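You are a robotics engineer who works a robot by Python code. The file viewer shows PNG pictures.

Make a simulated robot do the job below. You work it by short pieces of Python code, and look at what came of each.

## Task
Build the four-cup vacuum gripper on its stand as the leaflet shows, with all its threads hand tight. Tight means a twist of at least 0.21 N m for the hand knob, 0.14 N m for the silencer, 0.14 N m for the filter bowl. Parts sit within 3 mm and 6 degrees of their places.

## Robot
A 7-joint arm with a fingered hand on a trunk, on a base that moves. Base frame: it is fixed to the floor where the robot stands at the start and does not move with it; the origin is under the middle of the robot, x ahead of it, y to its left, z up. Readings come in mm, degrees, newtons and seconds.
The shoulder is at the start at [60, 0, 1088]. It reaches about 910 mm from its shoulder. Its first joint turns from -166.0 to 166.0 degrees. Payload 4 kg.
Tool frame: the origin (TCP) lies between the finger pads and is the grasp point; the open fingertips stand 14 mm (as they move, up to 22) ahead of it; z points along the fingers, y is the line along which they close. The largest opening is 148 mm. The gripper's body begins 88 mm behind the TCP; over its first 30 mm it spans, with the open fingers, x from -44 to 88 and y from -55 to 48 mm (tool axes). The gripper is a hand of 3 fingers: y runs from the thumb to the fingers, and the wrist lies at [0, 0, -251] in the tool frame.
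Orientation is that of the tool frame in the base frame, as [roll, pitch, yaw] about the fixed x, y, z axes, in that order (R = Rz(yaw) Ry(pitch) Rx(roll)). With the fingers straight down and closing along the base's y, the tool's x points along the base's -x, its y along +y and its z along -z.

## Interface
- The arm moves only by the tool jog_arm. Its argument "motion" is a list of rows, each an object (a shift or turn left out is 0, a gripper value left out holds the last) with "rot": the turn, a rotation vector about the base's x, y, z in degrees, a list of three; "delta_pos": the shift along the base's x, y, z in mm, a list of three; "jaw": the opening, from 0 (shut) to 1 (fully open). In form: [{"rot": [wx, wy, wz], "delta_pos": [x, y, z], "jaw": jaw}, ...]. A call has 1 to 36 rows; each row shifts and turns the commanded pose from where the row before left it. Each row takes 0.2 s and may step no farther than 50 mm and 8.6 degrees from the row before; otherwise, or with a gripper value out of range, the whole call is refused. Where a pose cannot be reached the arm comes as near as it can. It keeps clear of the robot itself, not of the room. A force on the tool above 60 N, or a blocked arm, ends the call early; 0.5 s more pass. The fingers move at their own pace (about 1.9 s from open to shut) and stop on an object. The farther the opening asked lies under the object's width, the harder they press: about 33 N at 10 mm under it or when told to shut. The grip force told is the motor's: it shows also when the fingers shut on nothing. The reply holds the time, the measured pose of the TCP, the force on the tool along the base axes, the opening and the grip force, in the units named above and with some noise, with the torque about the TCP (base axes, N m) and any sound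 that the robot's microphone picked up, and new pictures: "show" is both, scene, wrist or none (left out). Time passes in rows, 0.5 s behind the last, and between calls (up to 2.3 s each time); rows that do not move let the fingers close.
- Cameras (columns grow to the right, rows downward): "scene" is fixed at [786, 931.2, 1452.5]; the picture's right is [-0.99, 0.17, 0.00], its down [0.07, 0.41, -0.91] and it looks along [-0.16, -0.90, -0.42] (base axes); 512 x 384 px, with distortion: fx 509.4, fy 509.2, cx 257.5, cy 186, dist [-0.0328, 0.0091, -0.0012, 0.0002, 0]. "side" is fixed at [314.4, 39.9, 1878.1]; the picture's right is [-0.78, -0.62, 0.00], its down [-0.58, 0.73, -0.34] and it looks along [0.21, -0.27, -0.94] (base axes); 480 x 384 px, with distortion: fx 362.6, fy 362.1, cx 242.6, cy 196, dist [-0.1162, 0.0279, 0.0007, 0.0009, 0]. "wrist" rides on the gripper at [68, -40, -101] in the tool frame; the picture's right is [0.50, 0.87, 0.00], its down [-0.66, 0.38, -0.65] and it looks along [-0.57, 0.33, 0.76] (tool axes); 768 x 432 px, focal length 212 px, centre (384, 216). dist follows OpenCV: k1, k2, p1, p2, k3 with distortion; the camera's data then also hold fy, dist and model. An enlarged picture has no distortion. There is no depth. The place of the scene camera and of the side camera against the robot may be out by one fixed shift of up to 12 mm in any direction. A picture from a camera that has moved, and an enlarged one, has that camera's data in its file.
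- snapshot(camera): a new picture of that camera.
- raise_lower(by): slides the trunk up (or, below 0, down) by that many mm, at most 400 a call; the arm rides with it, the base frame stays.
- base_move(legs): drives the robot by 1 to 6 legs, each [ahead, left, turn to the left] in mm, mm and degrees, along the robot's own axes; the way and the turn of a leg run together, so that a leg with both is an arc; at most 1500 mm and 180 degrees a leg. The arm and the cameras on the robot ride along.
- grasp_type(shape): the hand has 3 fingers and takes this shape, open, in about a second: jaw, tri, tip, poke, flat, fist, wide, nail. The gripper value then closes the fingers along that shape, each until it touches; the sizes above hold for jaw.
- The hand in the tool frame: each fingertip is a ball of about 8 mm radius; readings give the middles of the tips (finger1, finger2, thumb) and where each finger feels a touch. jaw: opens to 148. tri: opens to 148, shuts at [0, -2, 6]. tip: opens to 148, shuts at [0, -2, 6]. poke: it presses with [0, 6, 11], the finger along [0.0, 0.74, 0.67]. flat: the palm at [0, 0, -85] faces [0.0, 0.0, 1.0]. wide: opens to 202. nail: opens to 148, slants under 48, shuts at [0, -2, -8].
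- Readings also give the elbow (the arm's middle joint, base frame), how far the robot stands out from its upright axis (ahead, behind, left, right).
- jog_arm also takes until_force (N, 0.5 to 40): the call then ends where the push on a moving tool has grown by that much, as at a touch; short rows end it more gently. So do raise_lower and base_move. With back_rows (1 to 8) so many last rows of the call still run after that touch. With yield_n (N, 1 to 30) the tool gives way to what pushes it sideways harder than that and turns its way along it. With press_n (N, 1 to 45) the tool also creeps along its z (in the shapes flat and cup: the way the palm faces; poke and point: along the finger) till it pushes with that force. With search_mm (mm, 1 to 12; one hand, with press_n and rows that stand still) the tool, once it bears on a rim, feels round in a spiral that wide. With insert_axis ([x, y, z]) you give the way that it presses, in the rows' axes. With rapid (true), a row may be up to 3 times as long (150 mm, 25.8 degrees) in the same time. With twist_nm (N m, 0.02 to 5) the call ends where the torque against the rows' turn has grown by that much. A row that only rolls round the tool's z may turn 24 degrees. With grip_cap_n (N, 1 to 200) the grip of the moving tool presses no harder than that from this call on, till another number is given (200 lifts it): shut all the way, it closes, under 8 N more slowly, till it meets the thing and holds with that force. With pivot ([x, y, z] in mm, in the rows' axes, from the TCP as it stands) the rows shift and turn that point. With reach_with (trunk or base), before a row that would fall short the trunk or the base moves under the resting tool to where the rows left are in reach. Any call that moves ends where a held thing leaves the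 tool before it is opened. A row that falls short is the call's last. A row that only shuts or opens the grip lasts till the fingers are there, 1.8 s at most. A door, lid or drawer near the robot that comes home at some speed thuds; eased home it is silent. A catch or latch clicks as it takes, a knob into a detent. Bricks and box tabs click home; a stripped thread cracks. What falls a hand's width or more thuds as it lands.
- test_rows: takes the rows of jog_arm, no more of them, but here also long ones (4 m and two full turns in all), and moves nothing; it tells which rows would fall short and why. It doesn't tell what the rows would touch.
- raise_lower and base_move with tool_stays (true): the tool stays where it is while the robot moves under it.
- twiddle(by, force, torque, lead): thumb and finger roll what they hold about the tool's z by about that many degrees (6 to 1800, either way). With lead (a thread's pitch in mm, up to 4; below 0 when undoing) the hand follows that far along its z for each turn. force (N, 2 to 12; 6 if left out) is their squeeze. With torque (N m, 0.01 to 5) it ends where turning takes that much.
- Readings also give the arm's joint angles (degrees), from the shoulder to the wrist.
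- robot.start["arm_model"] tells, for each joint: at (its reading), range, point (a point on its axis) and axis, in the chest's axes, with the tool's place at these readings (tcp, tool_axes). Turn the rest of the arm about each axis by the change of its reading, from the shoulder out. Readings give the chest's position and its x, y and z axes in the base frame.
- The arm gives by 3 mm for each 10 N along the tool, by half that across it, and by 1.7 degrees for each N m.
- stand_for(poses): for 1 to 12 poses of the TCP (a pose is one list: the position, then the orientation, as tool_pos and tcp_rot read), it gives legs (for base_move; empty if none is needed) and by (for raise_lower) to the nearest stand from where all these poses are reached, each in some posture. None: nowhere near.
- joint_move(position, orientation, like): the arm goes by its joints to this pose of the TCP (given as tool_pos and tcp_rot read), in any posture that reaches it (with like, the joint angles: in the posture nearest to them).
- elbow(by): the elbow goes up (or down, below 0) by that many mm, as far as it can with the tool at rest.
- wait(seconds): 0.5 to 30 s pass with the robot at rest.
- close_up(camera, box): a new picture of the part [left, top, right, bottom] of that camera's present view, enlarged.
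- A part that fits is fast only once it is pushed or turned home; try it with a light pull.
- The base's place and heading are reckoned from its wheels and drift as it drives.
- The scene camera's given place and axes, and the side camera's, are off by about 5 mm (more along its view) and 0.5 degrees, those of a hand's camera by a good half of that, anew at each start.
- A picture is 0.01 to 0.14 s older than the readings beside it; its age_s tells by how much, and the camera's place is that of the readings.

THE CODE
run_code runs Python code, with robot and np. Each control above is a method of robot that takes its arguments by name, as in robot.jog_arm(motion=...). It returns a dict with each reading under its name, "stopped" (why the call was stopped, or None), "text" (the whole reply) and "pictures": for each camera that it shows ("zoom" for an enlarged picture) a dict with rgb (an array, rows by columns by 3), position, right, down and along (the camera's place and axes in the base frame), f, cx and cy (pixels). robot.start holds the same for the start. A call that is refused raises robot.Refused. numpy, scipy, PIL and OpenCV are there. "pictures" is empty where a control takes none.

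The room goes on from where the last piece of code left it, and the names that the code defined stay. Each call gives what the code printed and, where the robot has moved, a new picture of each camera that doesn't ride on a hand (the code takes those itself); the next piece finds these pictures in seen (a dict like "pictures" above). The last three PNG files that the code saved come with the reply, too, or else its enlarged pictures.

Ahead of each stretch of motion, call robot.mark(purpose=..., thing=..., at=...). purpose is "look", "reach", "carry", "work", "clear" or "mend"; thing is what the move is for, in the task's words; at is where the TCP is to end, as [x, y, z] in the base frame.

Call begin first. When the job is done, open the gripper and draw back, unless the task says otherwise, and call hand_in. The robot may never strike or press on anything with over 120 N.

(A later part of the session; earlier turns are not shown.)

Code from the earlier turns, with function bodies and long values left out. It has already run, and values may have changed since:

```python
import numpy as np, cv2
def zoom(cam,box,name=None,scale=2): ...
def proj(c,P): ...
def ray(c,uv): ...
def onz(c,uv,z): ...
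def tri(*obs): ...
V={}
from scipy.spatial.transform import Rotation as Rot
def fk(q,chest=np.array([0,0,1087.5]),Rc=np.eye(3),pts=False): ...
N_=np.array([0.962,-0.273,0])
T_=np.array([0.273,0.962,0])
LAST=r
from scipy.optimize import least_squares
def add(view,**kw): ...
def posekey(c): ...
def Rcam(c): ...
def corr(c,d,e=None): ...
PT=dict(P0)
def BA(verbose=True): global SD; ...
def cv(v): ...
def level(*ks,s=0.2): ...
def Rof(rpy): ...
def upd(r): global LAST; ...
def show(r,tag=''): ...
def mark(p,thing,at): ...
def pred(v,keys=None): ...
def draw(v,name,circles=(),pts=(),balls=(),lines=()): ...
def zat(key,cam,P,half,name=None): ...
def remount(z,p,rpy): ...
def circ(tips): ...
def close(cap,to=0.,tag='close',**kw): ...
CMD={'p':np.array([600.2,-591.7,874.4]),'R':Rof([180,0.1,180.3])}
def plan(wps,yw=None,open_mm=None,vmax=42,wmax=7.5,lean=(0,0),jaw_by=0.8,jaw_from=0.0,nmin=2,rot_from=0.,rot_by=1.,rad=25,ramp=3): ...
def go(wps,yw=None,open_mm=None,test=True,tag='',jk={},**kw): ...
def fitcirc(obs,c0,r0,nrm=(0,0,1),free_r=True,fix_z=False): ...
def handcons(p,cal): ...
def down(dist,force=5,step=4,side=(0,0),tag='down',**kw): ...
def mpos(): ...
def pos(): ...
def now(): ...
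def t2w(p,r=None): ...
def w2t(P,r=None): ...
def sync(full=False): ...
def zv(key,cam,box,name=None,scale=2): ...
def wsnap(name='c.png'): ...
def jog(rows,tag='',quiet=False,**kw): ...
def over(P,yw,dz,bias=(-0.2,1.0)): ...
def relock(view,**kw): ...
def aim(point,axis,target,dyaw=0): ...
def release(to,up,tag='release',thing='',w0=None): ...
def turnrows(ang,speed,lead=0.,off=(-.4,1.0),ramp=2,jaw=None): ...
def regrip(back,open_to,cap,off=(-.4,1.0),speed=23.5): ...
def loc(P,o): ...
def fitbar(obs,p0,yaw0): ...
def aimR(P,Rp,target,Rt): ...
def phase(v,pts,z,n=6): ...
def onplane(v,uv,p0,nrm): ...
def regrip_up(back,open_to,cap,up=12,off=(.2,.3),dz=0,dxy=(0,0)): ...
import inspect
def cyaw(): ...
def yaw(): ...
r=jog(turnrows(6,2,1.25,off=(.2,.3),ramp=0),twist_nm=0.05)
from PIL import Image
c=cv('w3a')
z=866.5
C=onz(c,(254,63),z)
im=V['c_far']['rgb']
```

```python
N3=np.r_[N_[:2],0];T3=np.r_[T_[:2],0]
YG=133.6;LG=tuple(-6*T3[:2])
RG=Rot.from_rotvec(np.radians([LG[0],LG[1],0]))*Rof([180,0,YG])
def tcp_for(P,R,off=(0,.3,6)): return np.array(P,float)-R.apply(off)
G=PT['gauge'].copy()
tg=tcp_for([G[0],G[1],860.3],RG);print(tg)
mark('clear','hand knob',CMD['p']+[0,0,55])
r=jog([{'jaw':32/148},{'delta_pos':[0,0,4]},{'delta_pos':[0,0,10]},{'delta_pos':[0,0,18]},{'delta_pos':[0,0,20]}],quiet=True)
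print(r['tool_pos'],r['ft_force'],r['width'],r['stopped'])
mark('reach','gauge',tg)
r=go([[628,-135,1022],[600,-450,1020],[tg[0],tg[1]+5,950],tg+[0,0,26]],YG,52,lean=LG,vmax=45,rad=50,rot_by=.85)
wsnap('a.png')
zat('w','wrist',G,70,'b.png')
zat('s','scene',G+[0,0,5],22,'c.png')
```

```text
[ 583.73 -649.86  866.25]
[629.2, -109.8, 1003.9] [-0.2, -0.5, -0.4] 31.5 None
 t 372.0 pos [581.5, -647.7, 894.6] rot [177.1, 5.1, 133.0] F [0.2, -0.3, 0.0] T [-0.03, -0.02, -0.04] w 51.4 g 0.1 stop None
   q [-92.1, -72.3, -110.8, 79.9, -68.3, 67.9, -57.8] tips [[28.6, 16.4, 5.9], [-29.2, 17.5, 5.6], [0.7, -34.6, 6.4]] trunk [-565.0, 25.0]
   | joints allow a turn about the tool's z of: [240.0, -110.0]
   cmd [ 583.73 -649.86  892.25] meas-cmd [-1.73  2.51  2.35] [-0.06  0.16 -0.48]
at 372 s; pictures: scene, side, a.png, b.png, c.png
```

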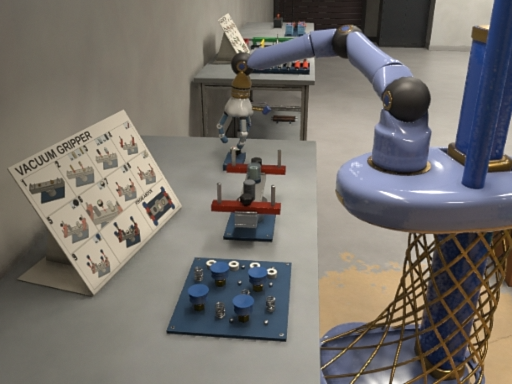

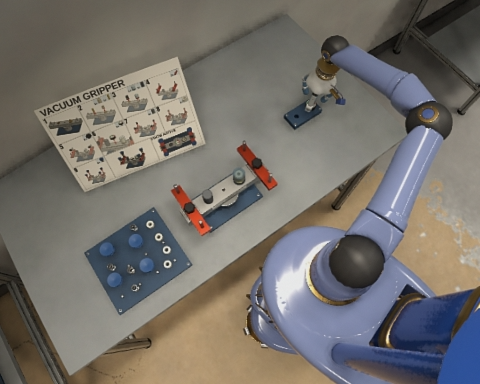

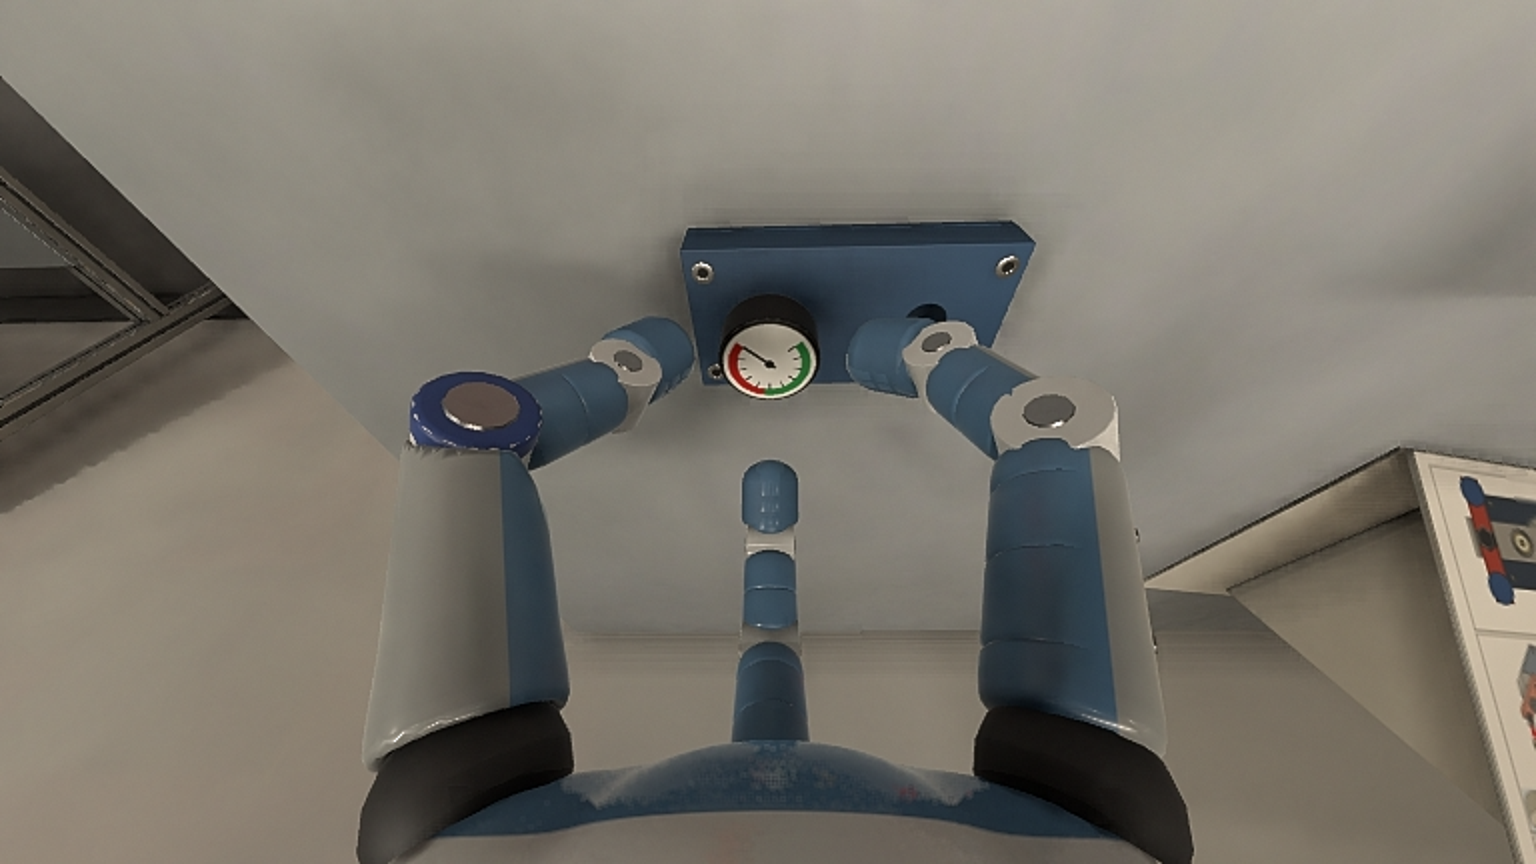

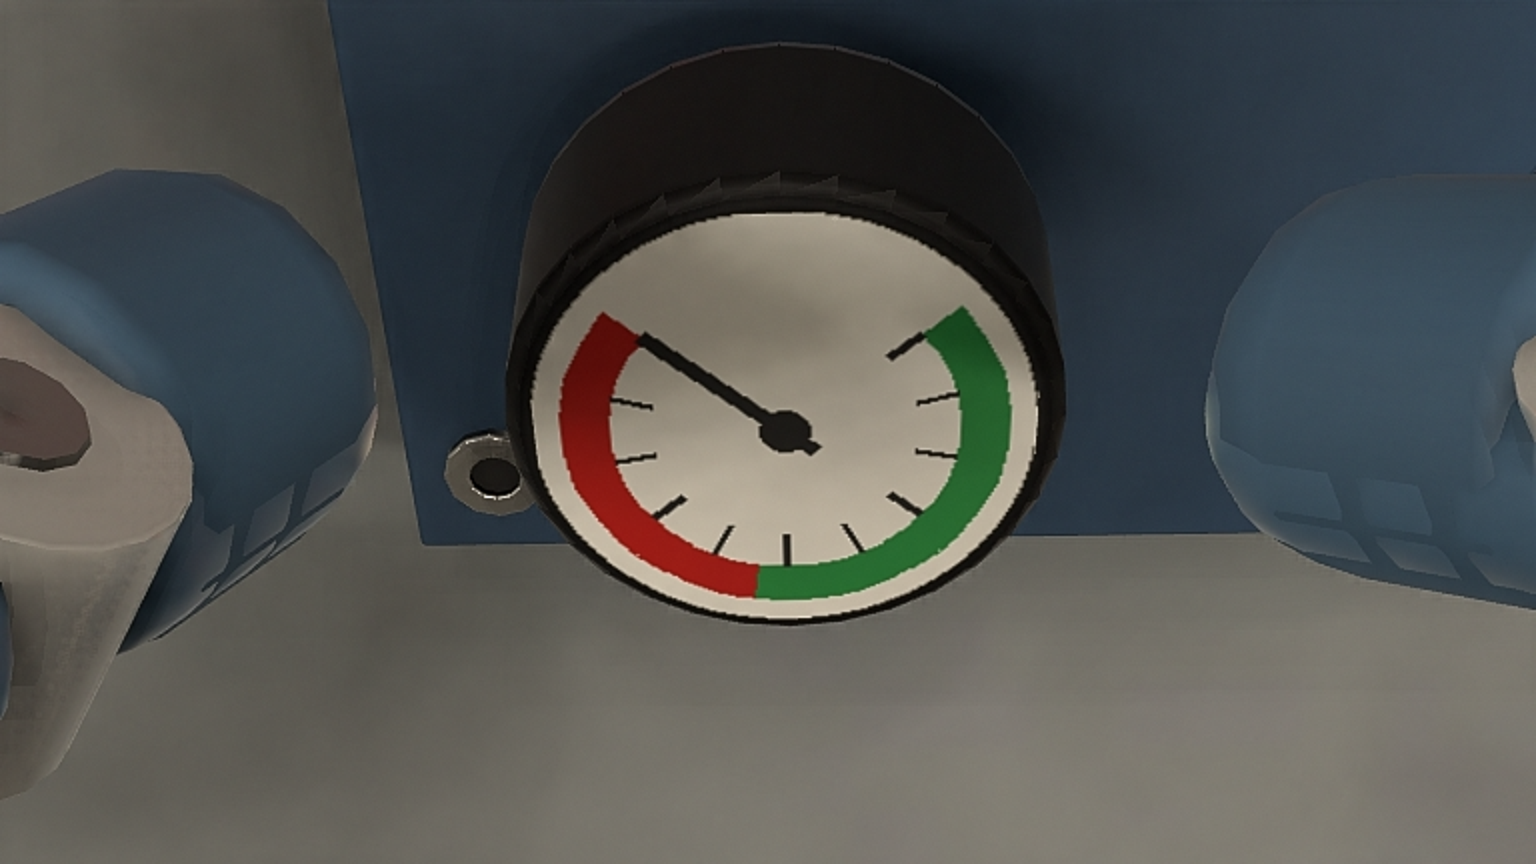

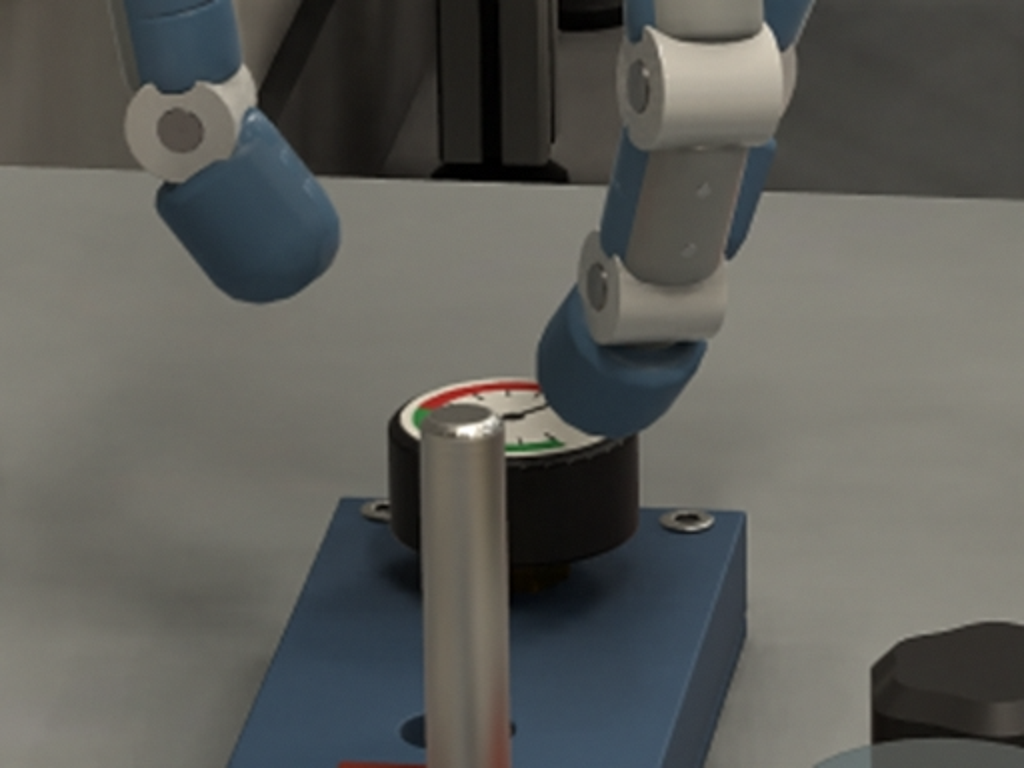

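```python
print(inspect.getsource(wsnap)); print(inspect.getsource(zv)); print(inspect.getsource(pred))
V['wg']=wsnap(None)
V['wg']['cam']='wrist'
pred('wg',['gauge','blk_s2','blk_s3'])
pred('w',['gauge'])
c=cv('w');print(onz(c,(785,430),866.8))
sh=relock('wg',gauge=(770,364),blk_s3=(702,271.5),blk_s2=(1007.5,265))
print(pos(),mpos(),CMD['p'])
```

```text
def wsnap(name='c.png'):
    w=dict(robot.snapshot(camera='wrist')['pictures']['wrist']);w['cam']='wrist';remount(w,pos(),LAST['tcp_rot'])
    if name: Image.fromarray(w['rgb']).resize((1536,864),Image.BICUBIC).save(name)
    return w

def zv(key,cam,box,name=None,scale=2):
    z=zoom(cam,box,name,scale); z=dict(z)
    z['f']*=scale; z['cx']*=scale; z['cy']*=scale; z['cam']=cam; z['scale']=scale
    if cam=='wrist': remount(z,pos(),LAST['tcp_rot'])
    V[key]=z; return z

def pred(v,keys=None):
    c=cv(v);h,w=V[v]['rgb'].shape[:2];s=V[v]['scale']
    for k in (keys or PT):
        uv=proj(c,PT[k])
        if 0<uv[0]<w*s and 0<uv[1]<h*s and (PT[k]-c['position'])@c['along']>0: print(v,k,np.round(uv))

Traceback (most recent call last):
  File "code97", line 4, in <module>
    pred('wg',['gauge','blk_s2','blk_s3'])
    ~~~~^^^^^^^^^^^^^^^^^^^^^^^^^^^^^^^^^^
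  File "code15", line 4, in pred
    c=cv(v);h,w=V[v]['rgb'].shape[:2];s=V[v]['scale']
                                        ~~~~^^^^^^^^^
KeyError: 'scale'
at 372 s; pictures: none, as the robot has not moved
```

```python
def wv(key,name='a.png'):
    w=wsnap(name);w['f']*=2;w['cx']*=2;w['cy']*=2;w['scale']=2;V[key]=w;return w
wv('wg',None)
pred('wg',['gauge','blk_s2','blk_s3'])
pred('w',['gauge'])
c=cv('w');print(onz(c,(785,430),866.8))
print(pos(),mpos(),CMD['p'])
```

```text
wg gauge [766. 365.]
wg blk_s2 [1002.  268.]
wg blk_s3 [700. 274.]
w gauge [768. 432.]
[ 584.73 -648.7   866.8 ]
[ 582.   -647.35  894.6 ] [ 581.5 -647.7  894.6] [ 583.73 -649.86  892.25]
at 372 s; pictures: none, as the robot has not moved
```

```python
sh=relock('wg',gauge=(770,364),blk_s3=(702,271.5),blk_s2=(1007.5,265))
print(pos()+sh, CMD['p'])
cs=cv('s');print(proj(cs,G))
tips=np.array(LAST['fingertips']);R=Rof(LAST['tcp_rot'])
for t in tips: print(proj(cs,pos()+sh+R.apply(t)))
```

```text
relock shift [ 0.9  -1.31 -0.97] res [-0.17 -0.28  0.14  0.06 -0.05  0.19]
[ 582.9  -648.66  893.63] [ 583.73 -649.86  892.25]
[512.44 416.22]
[602.12 364.07]
[282.69 246.23]
[672.8  231.46]
at 372 s; pictures: none, as the robot has not moved
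```

```python
tp=tg+[.5,-.8,-.6]
mark('reach','gauge',tp)
r=go([tp],YG,46,lean=LG,vmax=12,jk=dict(until_force=6))
r=jog([{'jaw':0.}]*3,grip_cap_n=12)
print(circ(r['fingertips']))
zat('w','wrist',G,70,'b.png')
zat('s','scene',G+[0,0,-5],22,'c.png')
```

```text
t 373.6 pos [583.2, -650.5, 866.4] rot [177.1, 5.1, 133.0] F [-0.3, -0.3, 0.7] T [-0.01, -0.02, 0.01] w 46.1 g 0.0 stop None
   q [-93.3, -73.4, -114.4, 79.4, -68.2, 64.4, -57.9] tips [[27.0, 14.8, 6.1], [-27.0, 16.1, 5.9], [-0.1, -30.8, 5.7]] trunk [-565.0, 25.0]
   | joints allow a turn about the tool's z of: [240.0, -110.0]
   cmd [ 584.23 -650.66  865.65] meas-cmd [-0.53  0.51  0.75] [-0.06  0.16 -0.48]
 t 375.1 pos [583.1, -650.3, 866.5] rot [177.1, 5.1, 133.0] F [0.4, 0.5, -0.3] T [0.03, 0.03, -0.03] w 31.3 g 12.0 stop None
   q [-93.3, -73.4, -114.4, 79.4, -68.2, 64.4, -57.9] tips [[20.1, 11.0, 5.4], [-21.2, 12.4, 4.3], [-0.1, -21.0, 6.0]] trunk [-565.0, 25.0]
   | mean force: [-0.04, -0.08, 0.17]
   | touch: [[15.1, 10.6, 6.1], [-16.2, 10.1, 5.5], [0.3, -16.0, 5.7]]
   | joints allow a turn about the tool's z of: [240.0, -110.0]
   cmd [ 584.23 -650.66  865.65] meas-cmd [-0.63  0.71  0.85] [-0.06  0.16 -0.48]
(array([-0.88,  1.87]), np.float64(22.88343949191726))
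at 375 s; pictures: scene, side, b.png, c.png
```

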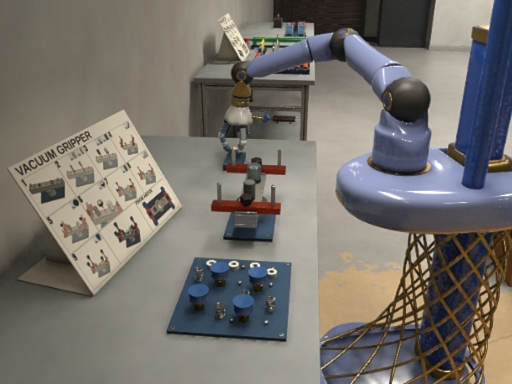

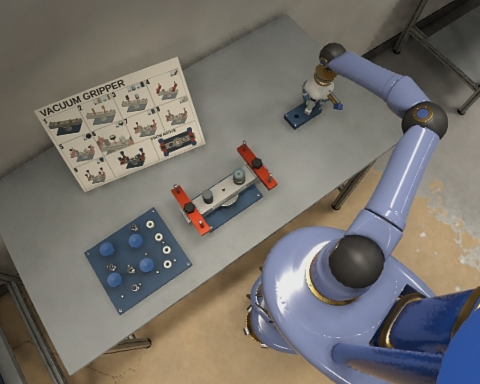

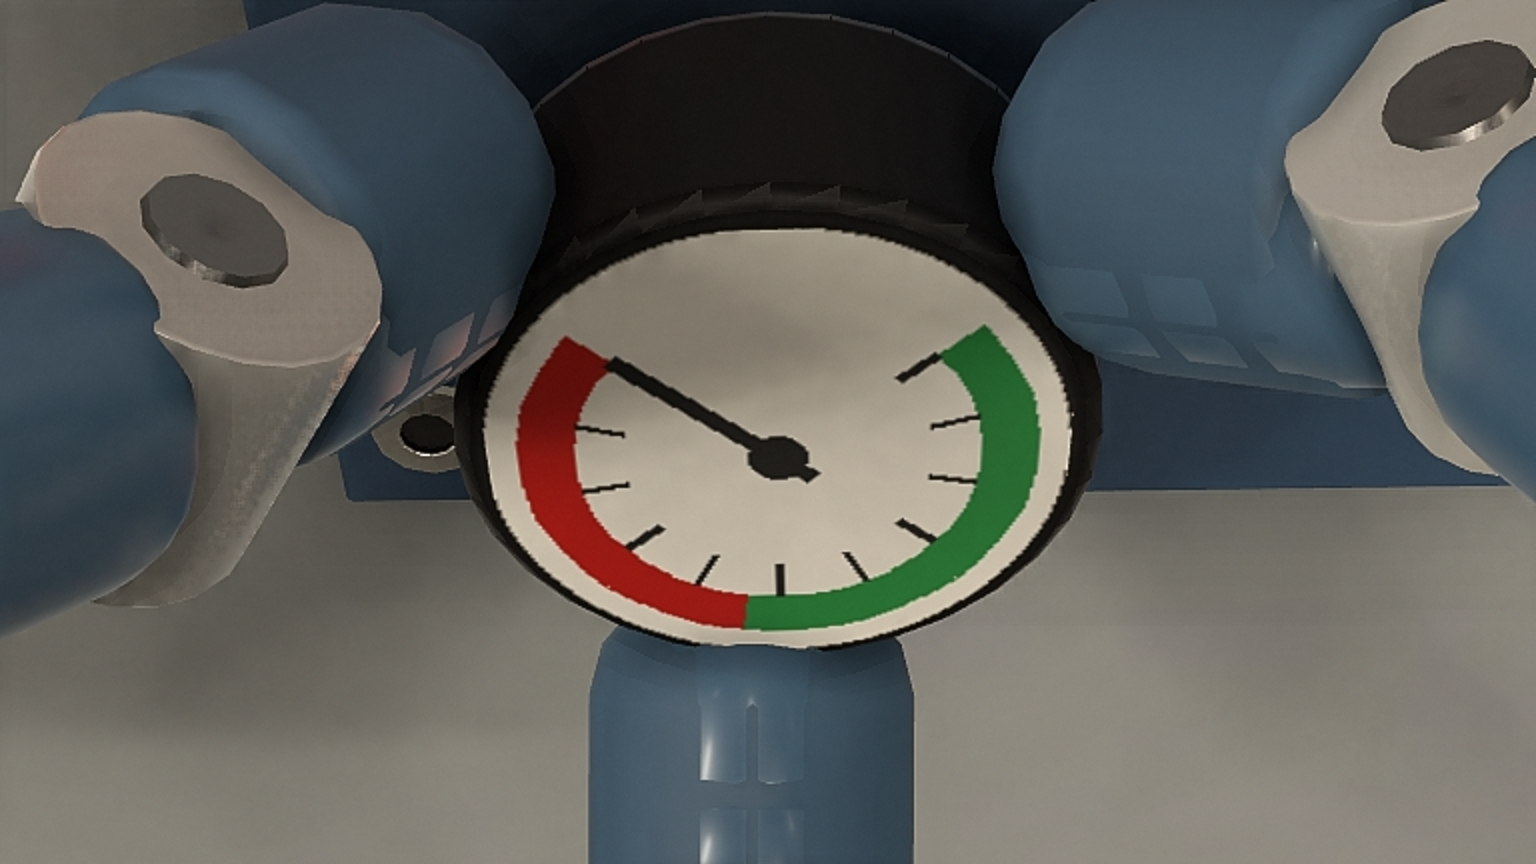

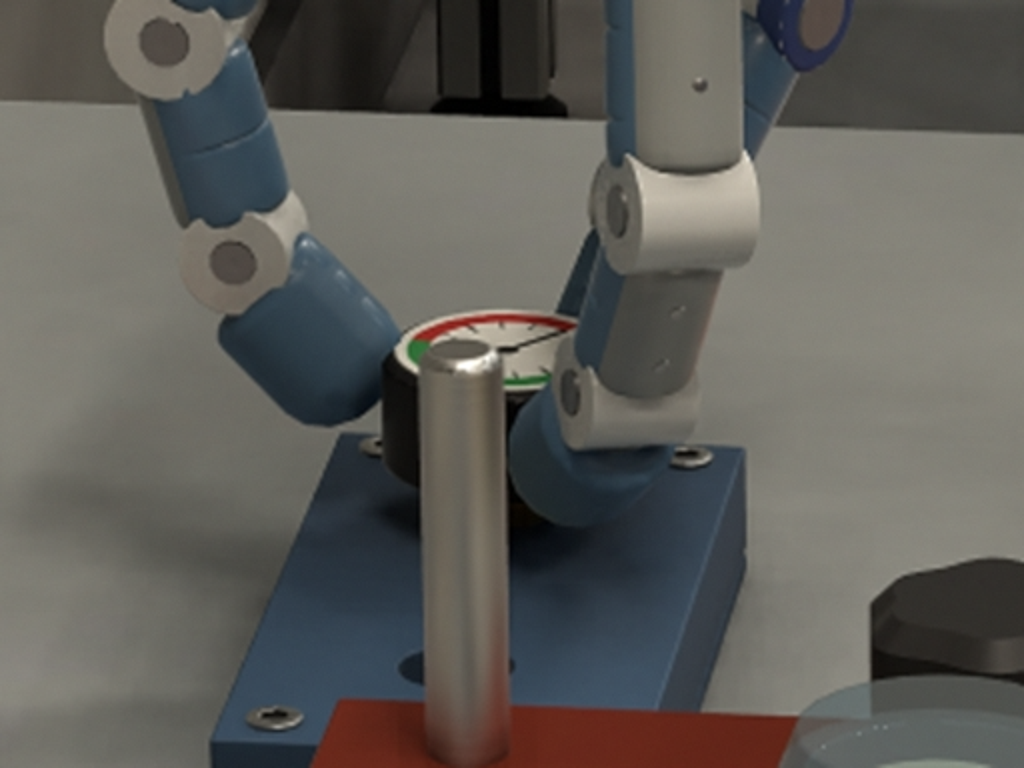

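```python
GH=PT['ghole'].copy()
d0=CMD['p']-G
tp=np.r_[GH[:2]+d0[:2],992.]
mark('carry','gauge',np.r_[tp[:2],938.])
r=jog([{'delta_pos':[0,0,3]},{'delta_pos':[0,0,6]},{'delta_pos':[0,0,9]},{'delta_pos':[0,0,12]}],quiet=True,until_force=None) if False else None
rows=[{'delta_pos':[0,0,float(d)]} for d in (2,5,8,12)]
p0=CMD['p'].copy();CMD['p']=p0+[0,0,27]
rows+=plan([p0+[0,0,90],[p0[0]+5,-470,1018],[tp[0],tp[1],1020],tp],None,None,lean=None,vmax=42,rad=50,ramp=2)
CMD['p']=p0
print(len(rows),robot.test_rows(motion=rows)['text'])
r=jog(rows)
print(circ(r['fingertips']))
zat('w','wrist',np.r_[GH[:2],958.],110,'a.png')
zat('s','scene',np.r_[GH[:2],972.],22,'b.png')
zat('d','side',np.r_[GH[:2],960.],30,'c.png')
```

```text
19 every row is in reach
fingertips at the last pose, as now bent (base frame): [[595.0, -193.0, 986.0], [623.0, -223.0, 990.0], [584.0, -230.0, 985.0]]
 t 379.3 pos [600.2, -216.9, 992.4] rot [177.1, 5.0, 132.9] F [0.3, 0.1, -0.1] T [0.02, 0.03, 0.01] w 31.4 g 12.2 stop None
   q [-116.1, -39.0, -99.5, 123.7, -52.6, 55.9, 2.5] tips [[20.1, 11.0, 5.4], [-21.2, 12.4, 4.3], [-0.6, -21.3, 5.5]] trunk [-565.0, 25.0]
   | touch: [[15.3, 10.0, 5.8], [-16.2, 10.9, 4.7], [-0.2, -15.9, 6.0]]
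   | joints allow a turn about the tool's z of: [200.0, -190.0]
   cmd [ 600.87 -216.85  992.  ] meas-cmd [-0.17  0.3   0.4 ] [ 0.01  0.23 -0.58]
(array([-0.89,  1.67]), np.float64(22.970679704288294))
at 379 s; pictures: scene, side, a.png, b.png, c.png
```

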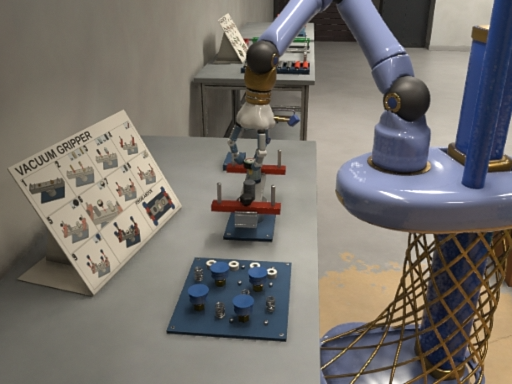

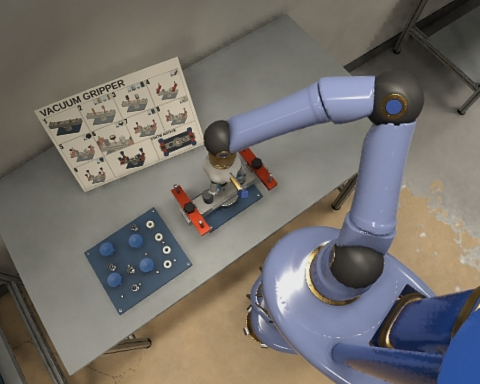

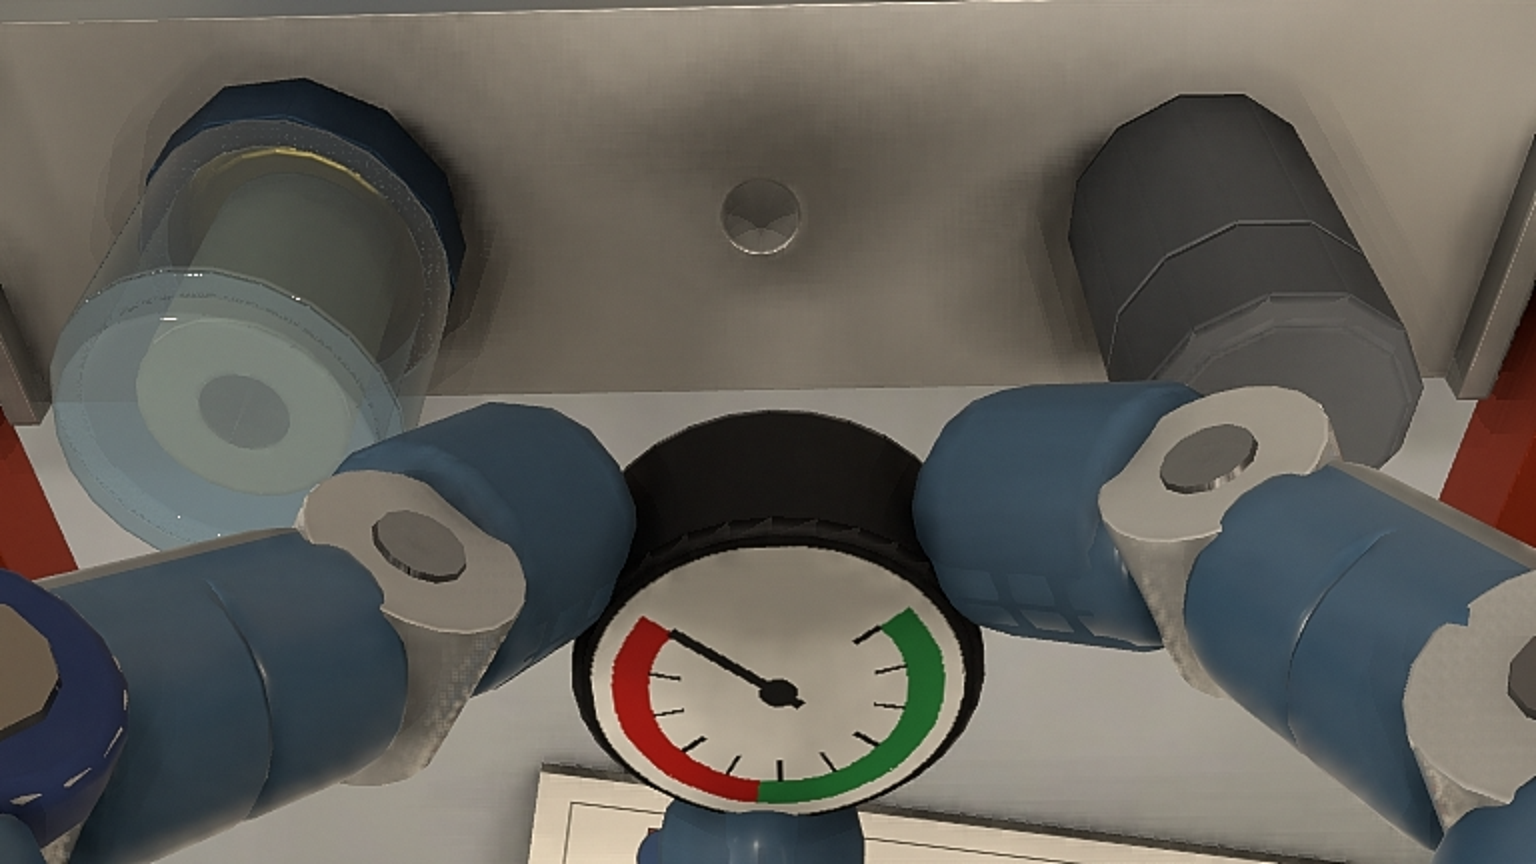

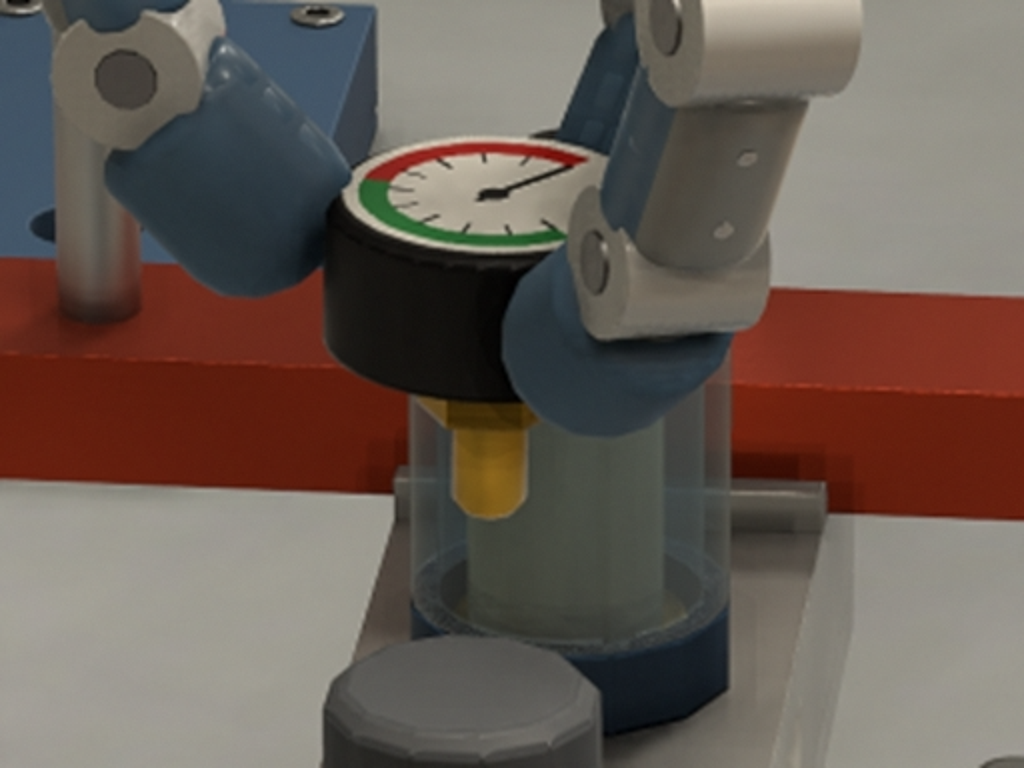

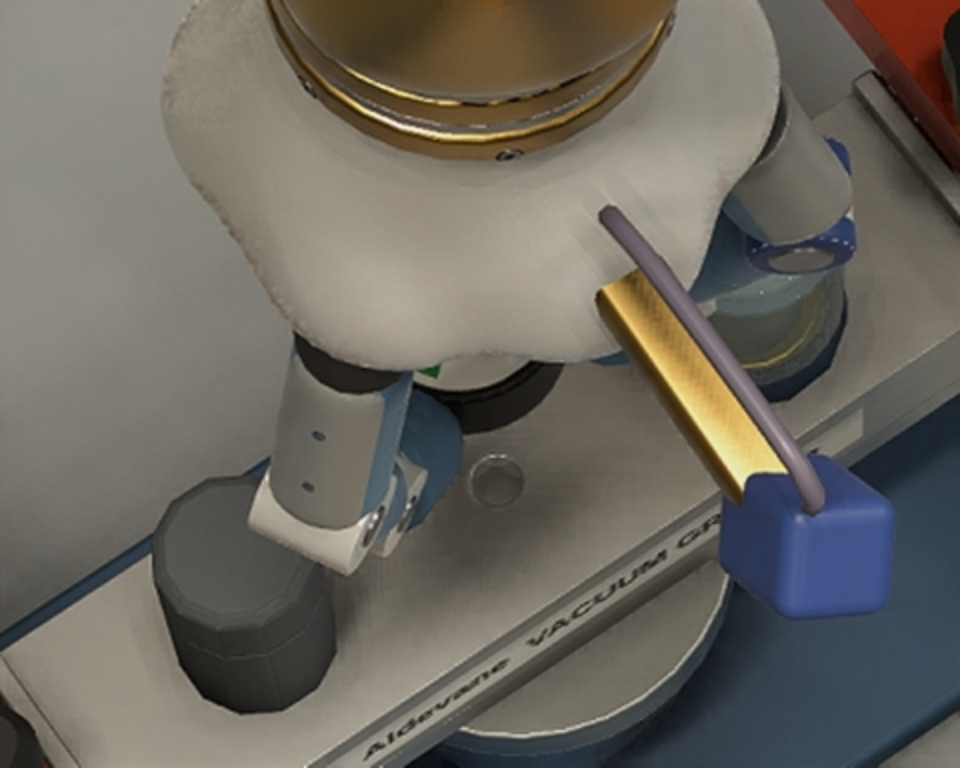

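```python
pred('w',['ghole']);pred('d',['ghole'])
def nt(v): return np.round([np.dot(v,N3),np.dot(v,T3),v[2]],2)
top=tri((cv('w'),(778,692)),(cv('s'),(494,194)));print(top)
top=np.array(top[0]) if isinstance(top,tuple) else top
print('top-hole',nt(top-GH))
hw=onz(cv('w'),(761,216),914);print('hole seen',nt(hw-GH), nt(onz(cv('d'),(496,480),914)-GH))
cs=cv('s')
for dz in (0,-18,-25,-36,-38): print(dz,proj(cs,top+[0,0,dz]))
# dial plane from the wrist picture
c=cv('w')
ticks={0:(883,626),1:(906,667),2:(903,707),3:(880,745),4:(835,771),5:(780,781),6:(727,775),7:(681,752),8:(654,715),9:(649,674),10:(671,632)}
def f(x):
    R=Rot.from_rotvec([x[0],x[1],0]);C=top+c['along']*0+ray_dir*x[4];r=[]
    for i,uv in ticks.items():
        a=np.radians(x[2]+(5-i)*26);r+=list(proj(c,C+R.apply([x[3]*np.cos(a),x[3]*np.sin(a),0]))-uv)
    return r
ray_dir=np.zeros(3)
s=least_squares(f,[0,0,-15.5,11.2,0]);print(np.degrees(s.x[:2]),s.x[2:4],np.round(s.fun,1))
ax=Rot.from_rotvec([s.x[0],s.x[1],0]).apply([0,0,1]);print(nt(ax*57.3))
```

```text
w ghole [765. 220.]
d ghole [496. 481.]
(array([ 603.07, -215.89,  993.76]), [np.float64(0.0015421120383471178), np.float64(0.0015421120382053104)])
top-hole [ 1.77  0.63 79.79]
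hole seen [-0.61 -0.51  0.03] [ 0.18 -0.17  0.03]
0 [493.99 193.99]
-18 [494.9 351.8]
-25 [495.26 412.67]
-36 [495.81 507.75]
-38 [495.91 524.96]
[-0.97 -1.46] [-14.84  11.34] [-2.5 -0.6  0.2 -2.2  1.9  0.5 -1.1  0.1 -0.3 -0.2  0.7 -0.  -0.8 -1.
 -0.3 -1.  -1.3  0.2 -0.1 -1.3  1.  -0. ]
[-1.67  0.54 57.27]
at 379 s; pictures: none, as the robot has not moved
```

```python
sd=-2.1*N3-0.9*T3
mark('carry','gauge',CMD['p']+sd+[0,0,-55])
rows=[{'delta_pos':[float(sd[0]/2),float(sd[1]/2),-5.]}]*2+[{'delta_pos':[0,0,-5.]}]*5+[{'delta_pos':[0,0,-2.5]}]*10
r=jog(rows,until_force=5)
print(circ(r['fingertips']))
zat('w','wrist',np.r_[GH[:2],935.],130,'a.png')
zat('s','scene',np.r_[GH[:2],945.],22,'b.png')
zat('d','side',np.r_[GH[:2],935.],30,'c.png')
```

```text
t 383.4 pos [597.9, -217.4, 937.8] rot [177.0, 4.9, 132.9] F [0.6, -0.2, -1.2] T [0.0, 0.01, -0.04] w 31.7 g 12.0 stop stopped in row 17: the force on the tool changed by as much as was asked; the commanded pose now lies on the row's line, as far along as the tool got
   q [-122.2, -42.5, -109.1, 126.9, -61.2, 49.2, 9.0] tips [[20.1, 11.0, 5.4], [-20.0, 13.3, 4.7], [-0.6, -21.3, 5.5]] trunk [-566.0, 24.0]
   | touch: [[15.7, 10.1, 5.7], [-16.0, 11.9, 5.0], [-0.7, -15.0, 6.2]]
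   | joints allow a turn about the tool's z of: [190.0, -190.0]
   | heard: snap
   | stopped in row 17: the force on the tool changed by as much as was asked; the commanded pose now lies on the row's line, as far along as the tool got
   cmd [ 598.61 -217.14  937.8 ] meas-cmd [-0.21  0.09  0.  ] [ 0.15  0.22 -0.57]
(array([-0.56,  1.46]), np.float64(22.759403948978452))
at 383 s; pictures: scene, side, a.png, b.png, c.png
```

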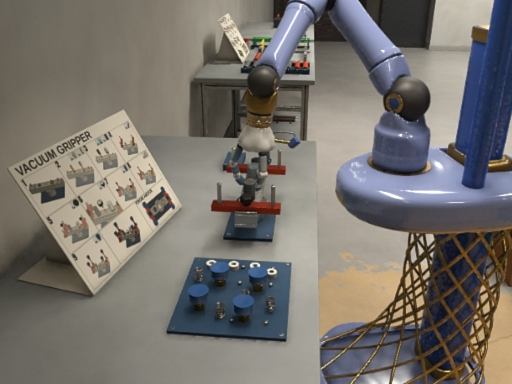

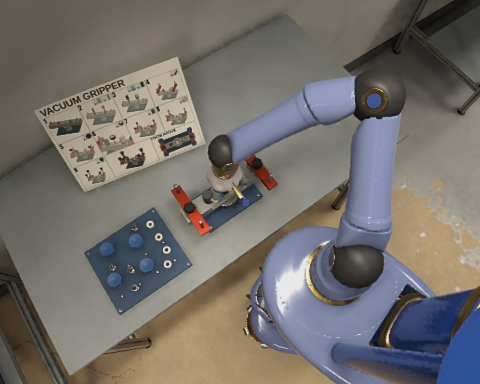

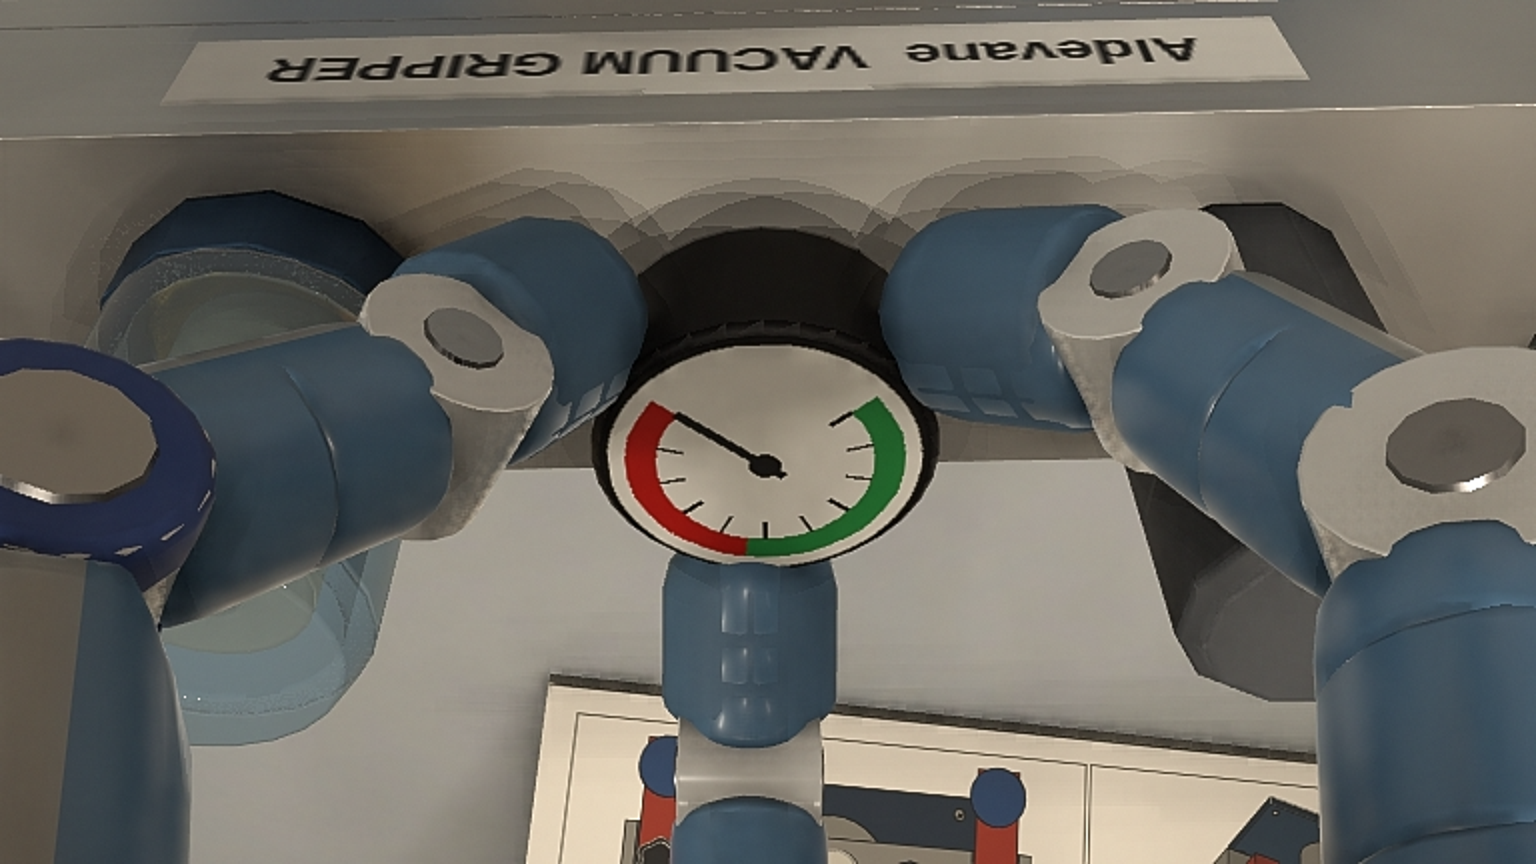

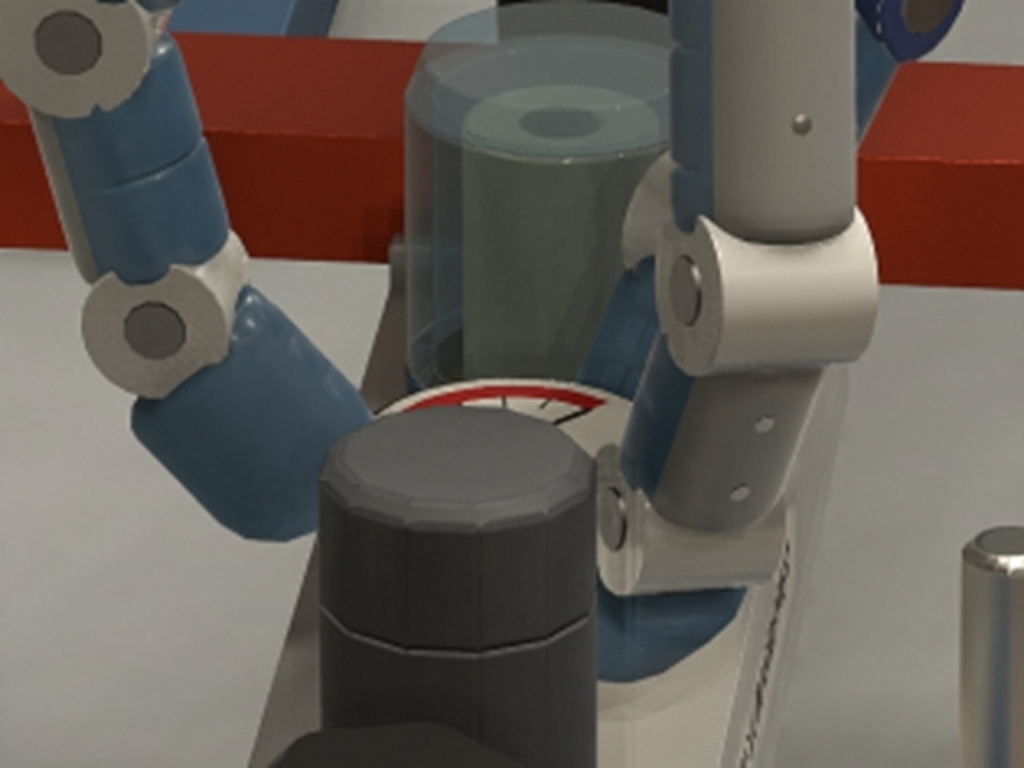

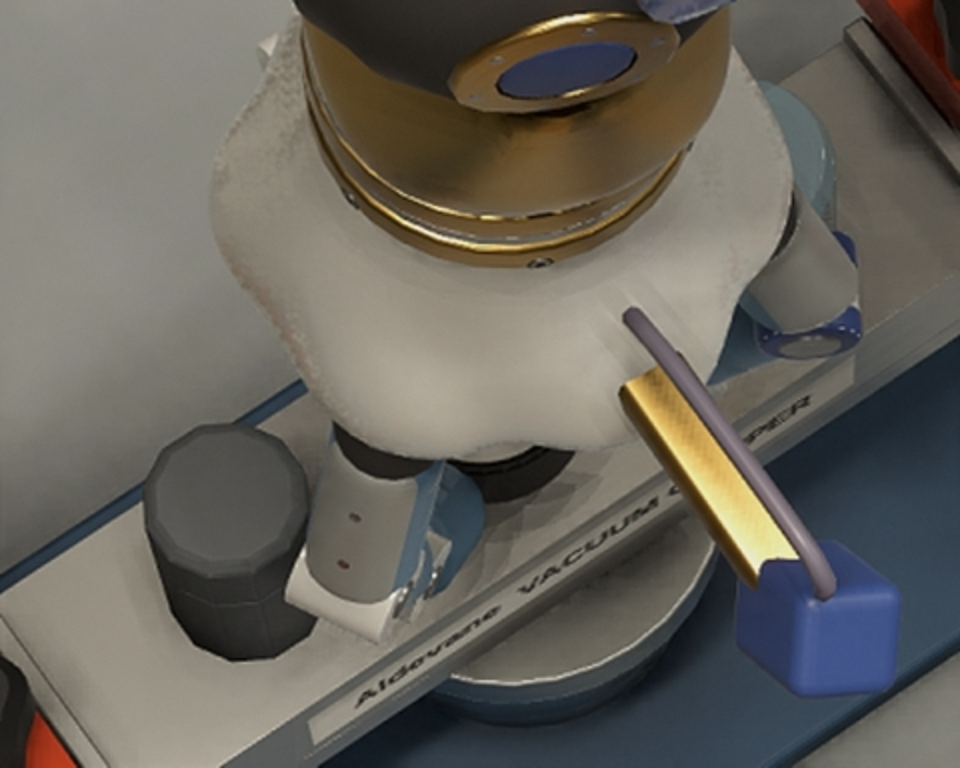

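```python
mark('work','gauge',CMD['p'])
r=jog([{'delta_pos':[0,0,-1.]}]*4,until_force=7)
fz=r['ft_force'][2]
r=jog([{'delta_pos':[0,0,1.]}]*6,until_force=max(3.5,fz+3.5))
zat('s','scene',np.r_[GH[:2],945.],22,'b.png')
```

```text
t 384.7 pos [597.8, -217.4, 937.3] rot [177.0, 4.8, 133.0] F [1.9, -0.9, 2.5] T [-0.02, 0.02, -0.01] w 32.3 g 11.8 stop stopped in row 4: the force on the tool changed by as much as was asked; the commanded pose now lies on the row's line, as far along as the tool got
   q [-122.2, -42.5, -109.2, 127.0, -61.3, 49.2, 9.0] tips [[20.1, 11.0, 5.4], [-20.0, 13.3, 4.7], [-0.6, -21.3, 5.5]] trunk [-566.0, 24.0]
   | touch: [[15.5, 10.0, 4.5], [-16.8, 11.4, 4.1], [-0.3, -15.3, 4.8]]
   | joints allow a turn about the tool's z of: [190.0, -190.0]
   | stopped in row 4: the force on the tool changed by as much as was asked; the commanded pose now lies on the row's line, as far along as the tool got
   cmd [ 598.61 -217.14  937.3 ] meas-cmd [-0.31  0.09  0.  ] [ 0.23  0.29 -0.47]
 t 385.9 pos [597.7, -217.3, 937.6] rot [176.9, 4.8, 132.9] F [3.4, -1.2, -1.8] T [0.0, 0.04, -0.05] w 32.2 g 11.7 stop stopped in row 3: the force on the tool changed by as much as was asked; the commanded pose now lies on the row's line, as far along as the tool got
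   q [-122.1, -42.5, -109.1, 127.1, -61.2, 49.2, 9.1] tips [[20.1, 11.0, 5.4], [-20.0, 13.3, 4.7], [-0.6, -21.3, 5.5]] trunk [-565.0, 25.0]
   | touch: [[14.7, 10.0, 5.5], [-16.8, 11.4, 5.0], [0.3, -15.6, 5.5]]
   | joints allow a turn about the tool's z of: [190.0, -190.0]
   | stopped in row 3: the force on the tool changed by as much as was asked; the commanded pose now lies on the row's line, as far along as the tool got
   cmd [ 598.61 -217.14  937.6 ] meas-cmd [-0.41  0.19  0.  ] [ 0.29  0.22 -0.56]
at 386 s; pictures: scene, side, b.png
```

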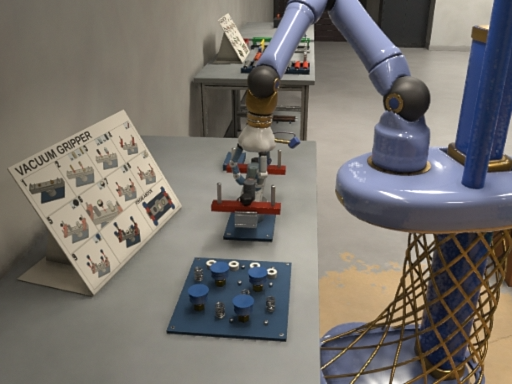

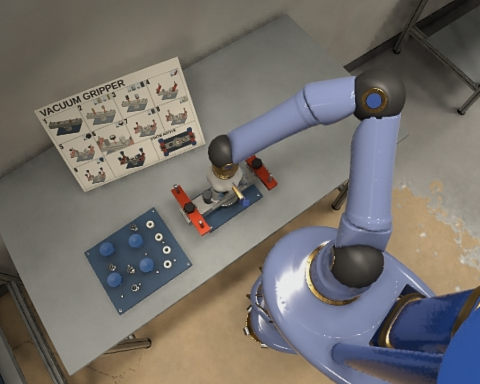

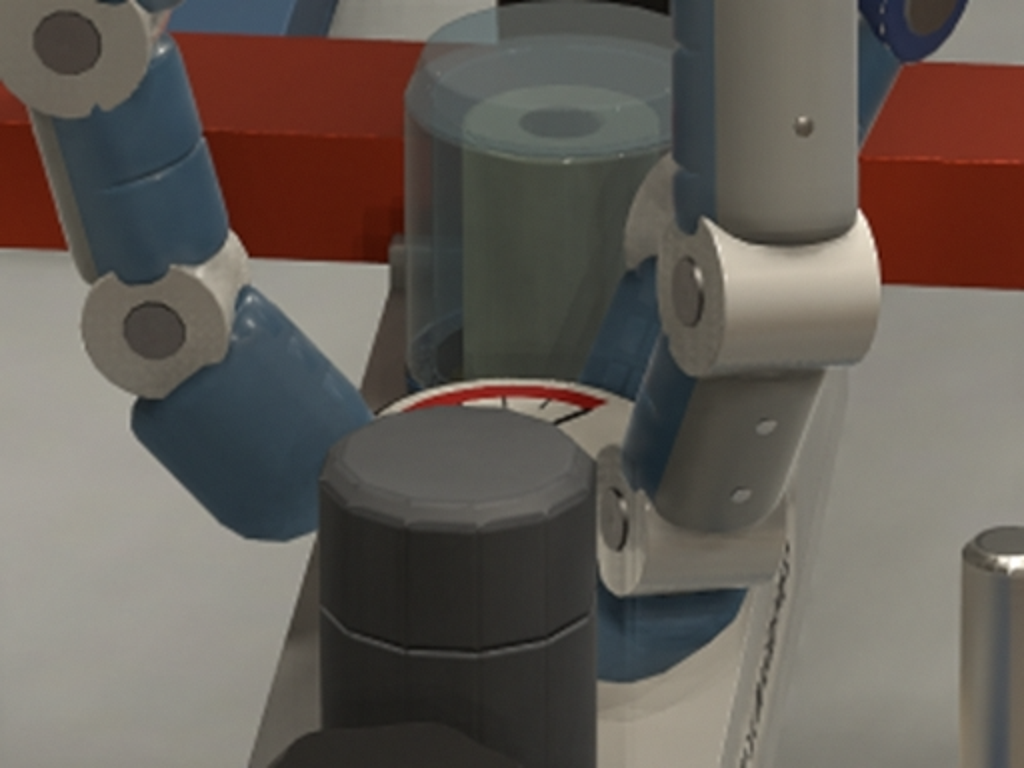

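```python
zv('tr_s','scene',[172,250,292,340],'a.png')
zv('tr_d','side',[78,208,202,308],'b.png')
zv('lf3','side',[70,128,170,200],'c.png')
pred('tr_s',['spr1','spr2','spr3','spr4','cup1','cup2','cup3','cup4','sp1','sp2','sp3','sp4'])
pred('tr_d',['spr1','spr2','spr3','spr4','cup1','cup2','cup3','cup4','sp1','sp2','sp3','sp4'])
```

```text
tr_s spr1 [228. 163.]
tr_s spr2 [624. 358.]
tr_s spr3 [410. 467.]
tr_s spr4 [838. 415.]
tr_s cup1 [408. 145.]
tr_s cup2 [732. 187.]
tr_s cup3 [225. 343.]
tr_s cup4 [608. 434.]
tr_s sp1 [339. 108.]
tr_s sp2 [526. 117.]
tr_s sp3 [708. 130.]
tr_s sp4 [847. 182.]
tr_d spr1 [437. 141.]
tr_d spr2 [416. 465.]
tr_d spr3 [261. 442.]
tr_d spr4 [447. 600.]
tr_d cup1 [457. 245.]
tr_d cup2 [540. 428.]
tr_d cup3 [233. 310.]
tr_d cup4 [290. 542.]
tr_d sp1 [570. 120.]
tr_d sp2 [634. 214.]
tr_d sp3 [694. 311.]
tr_d sp4 [700. 417.]
at 386 s; pictures: a.png, b.png, c.png
```

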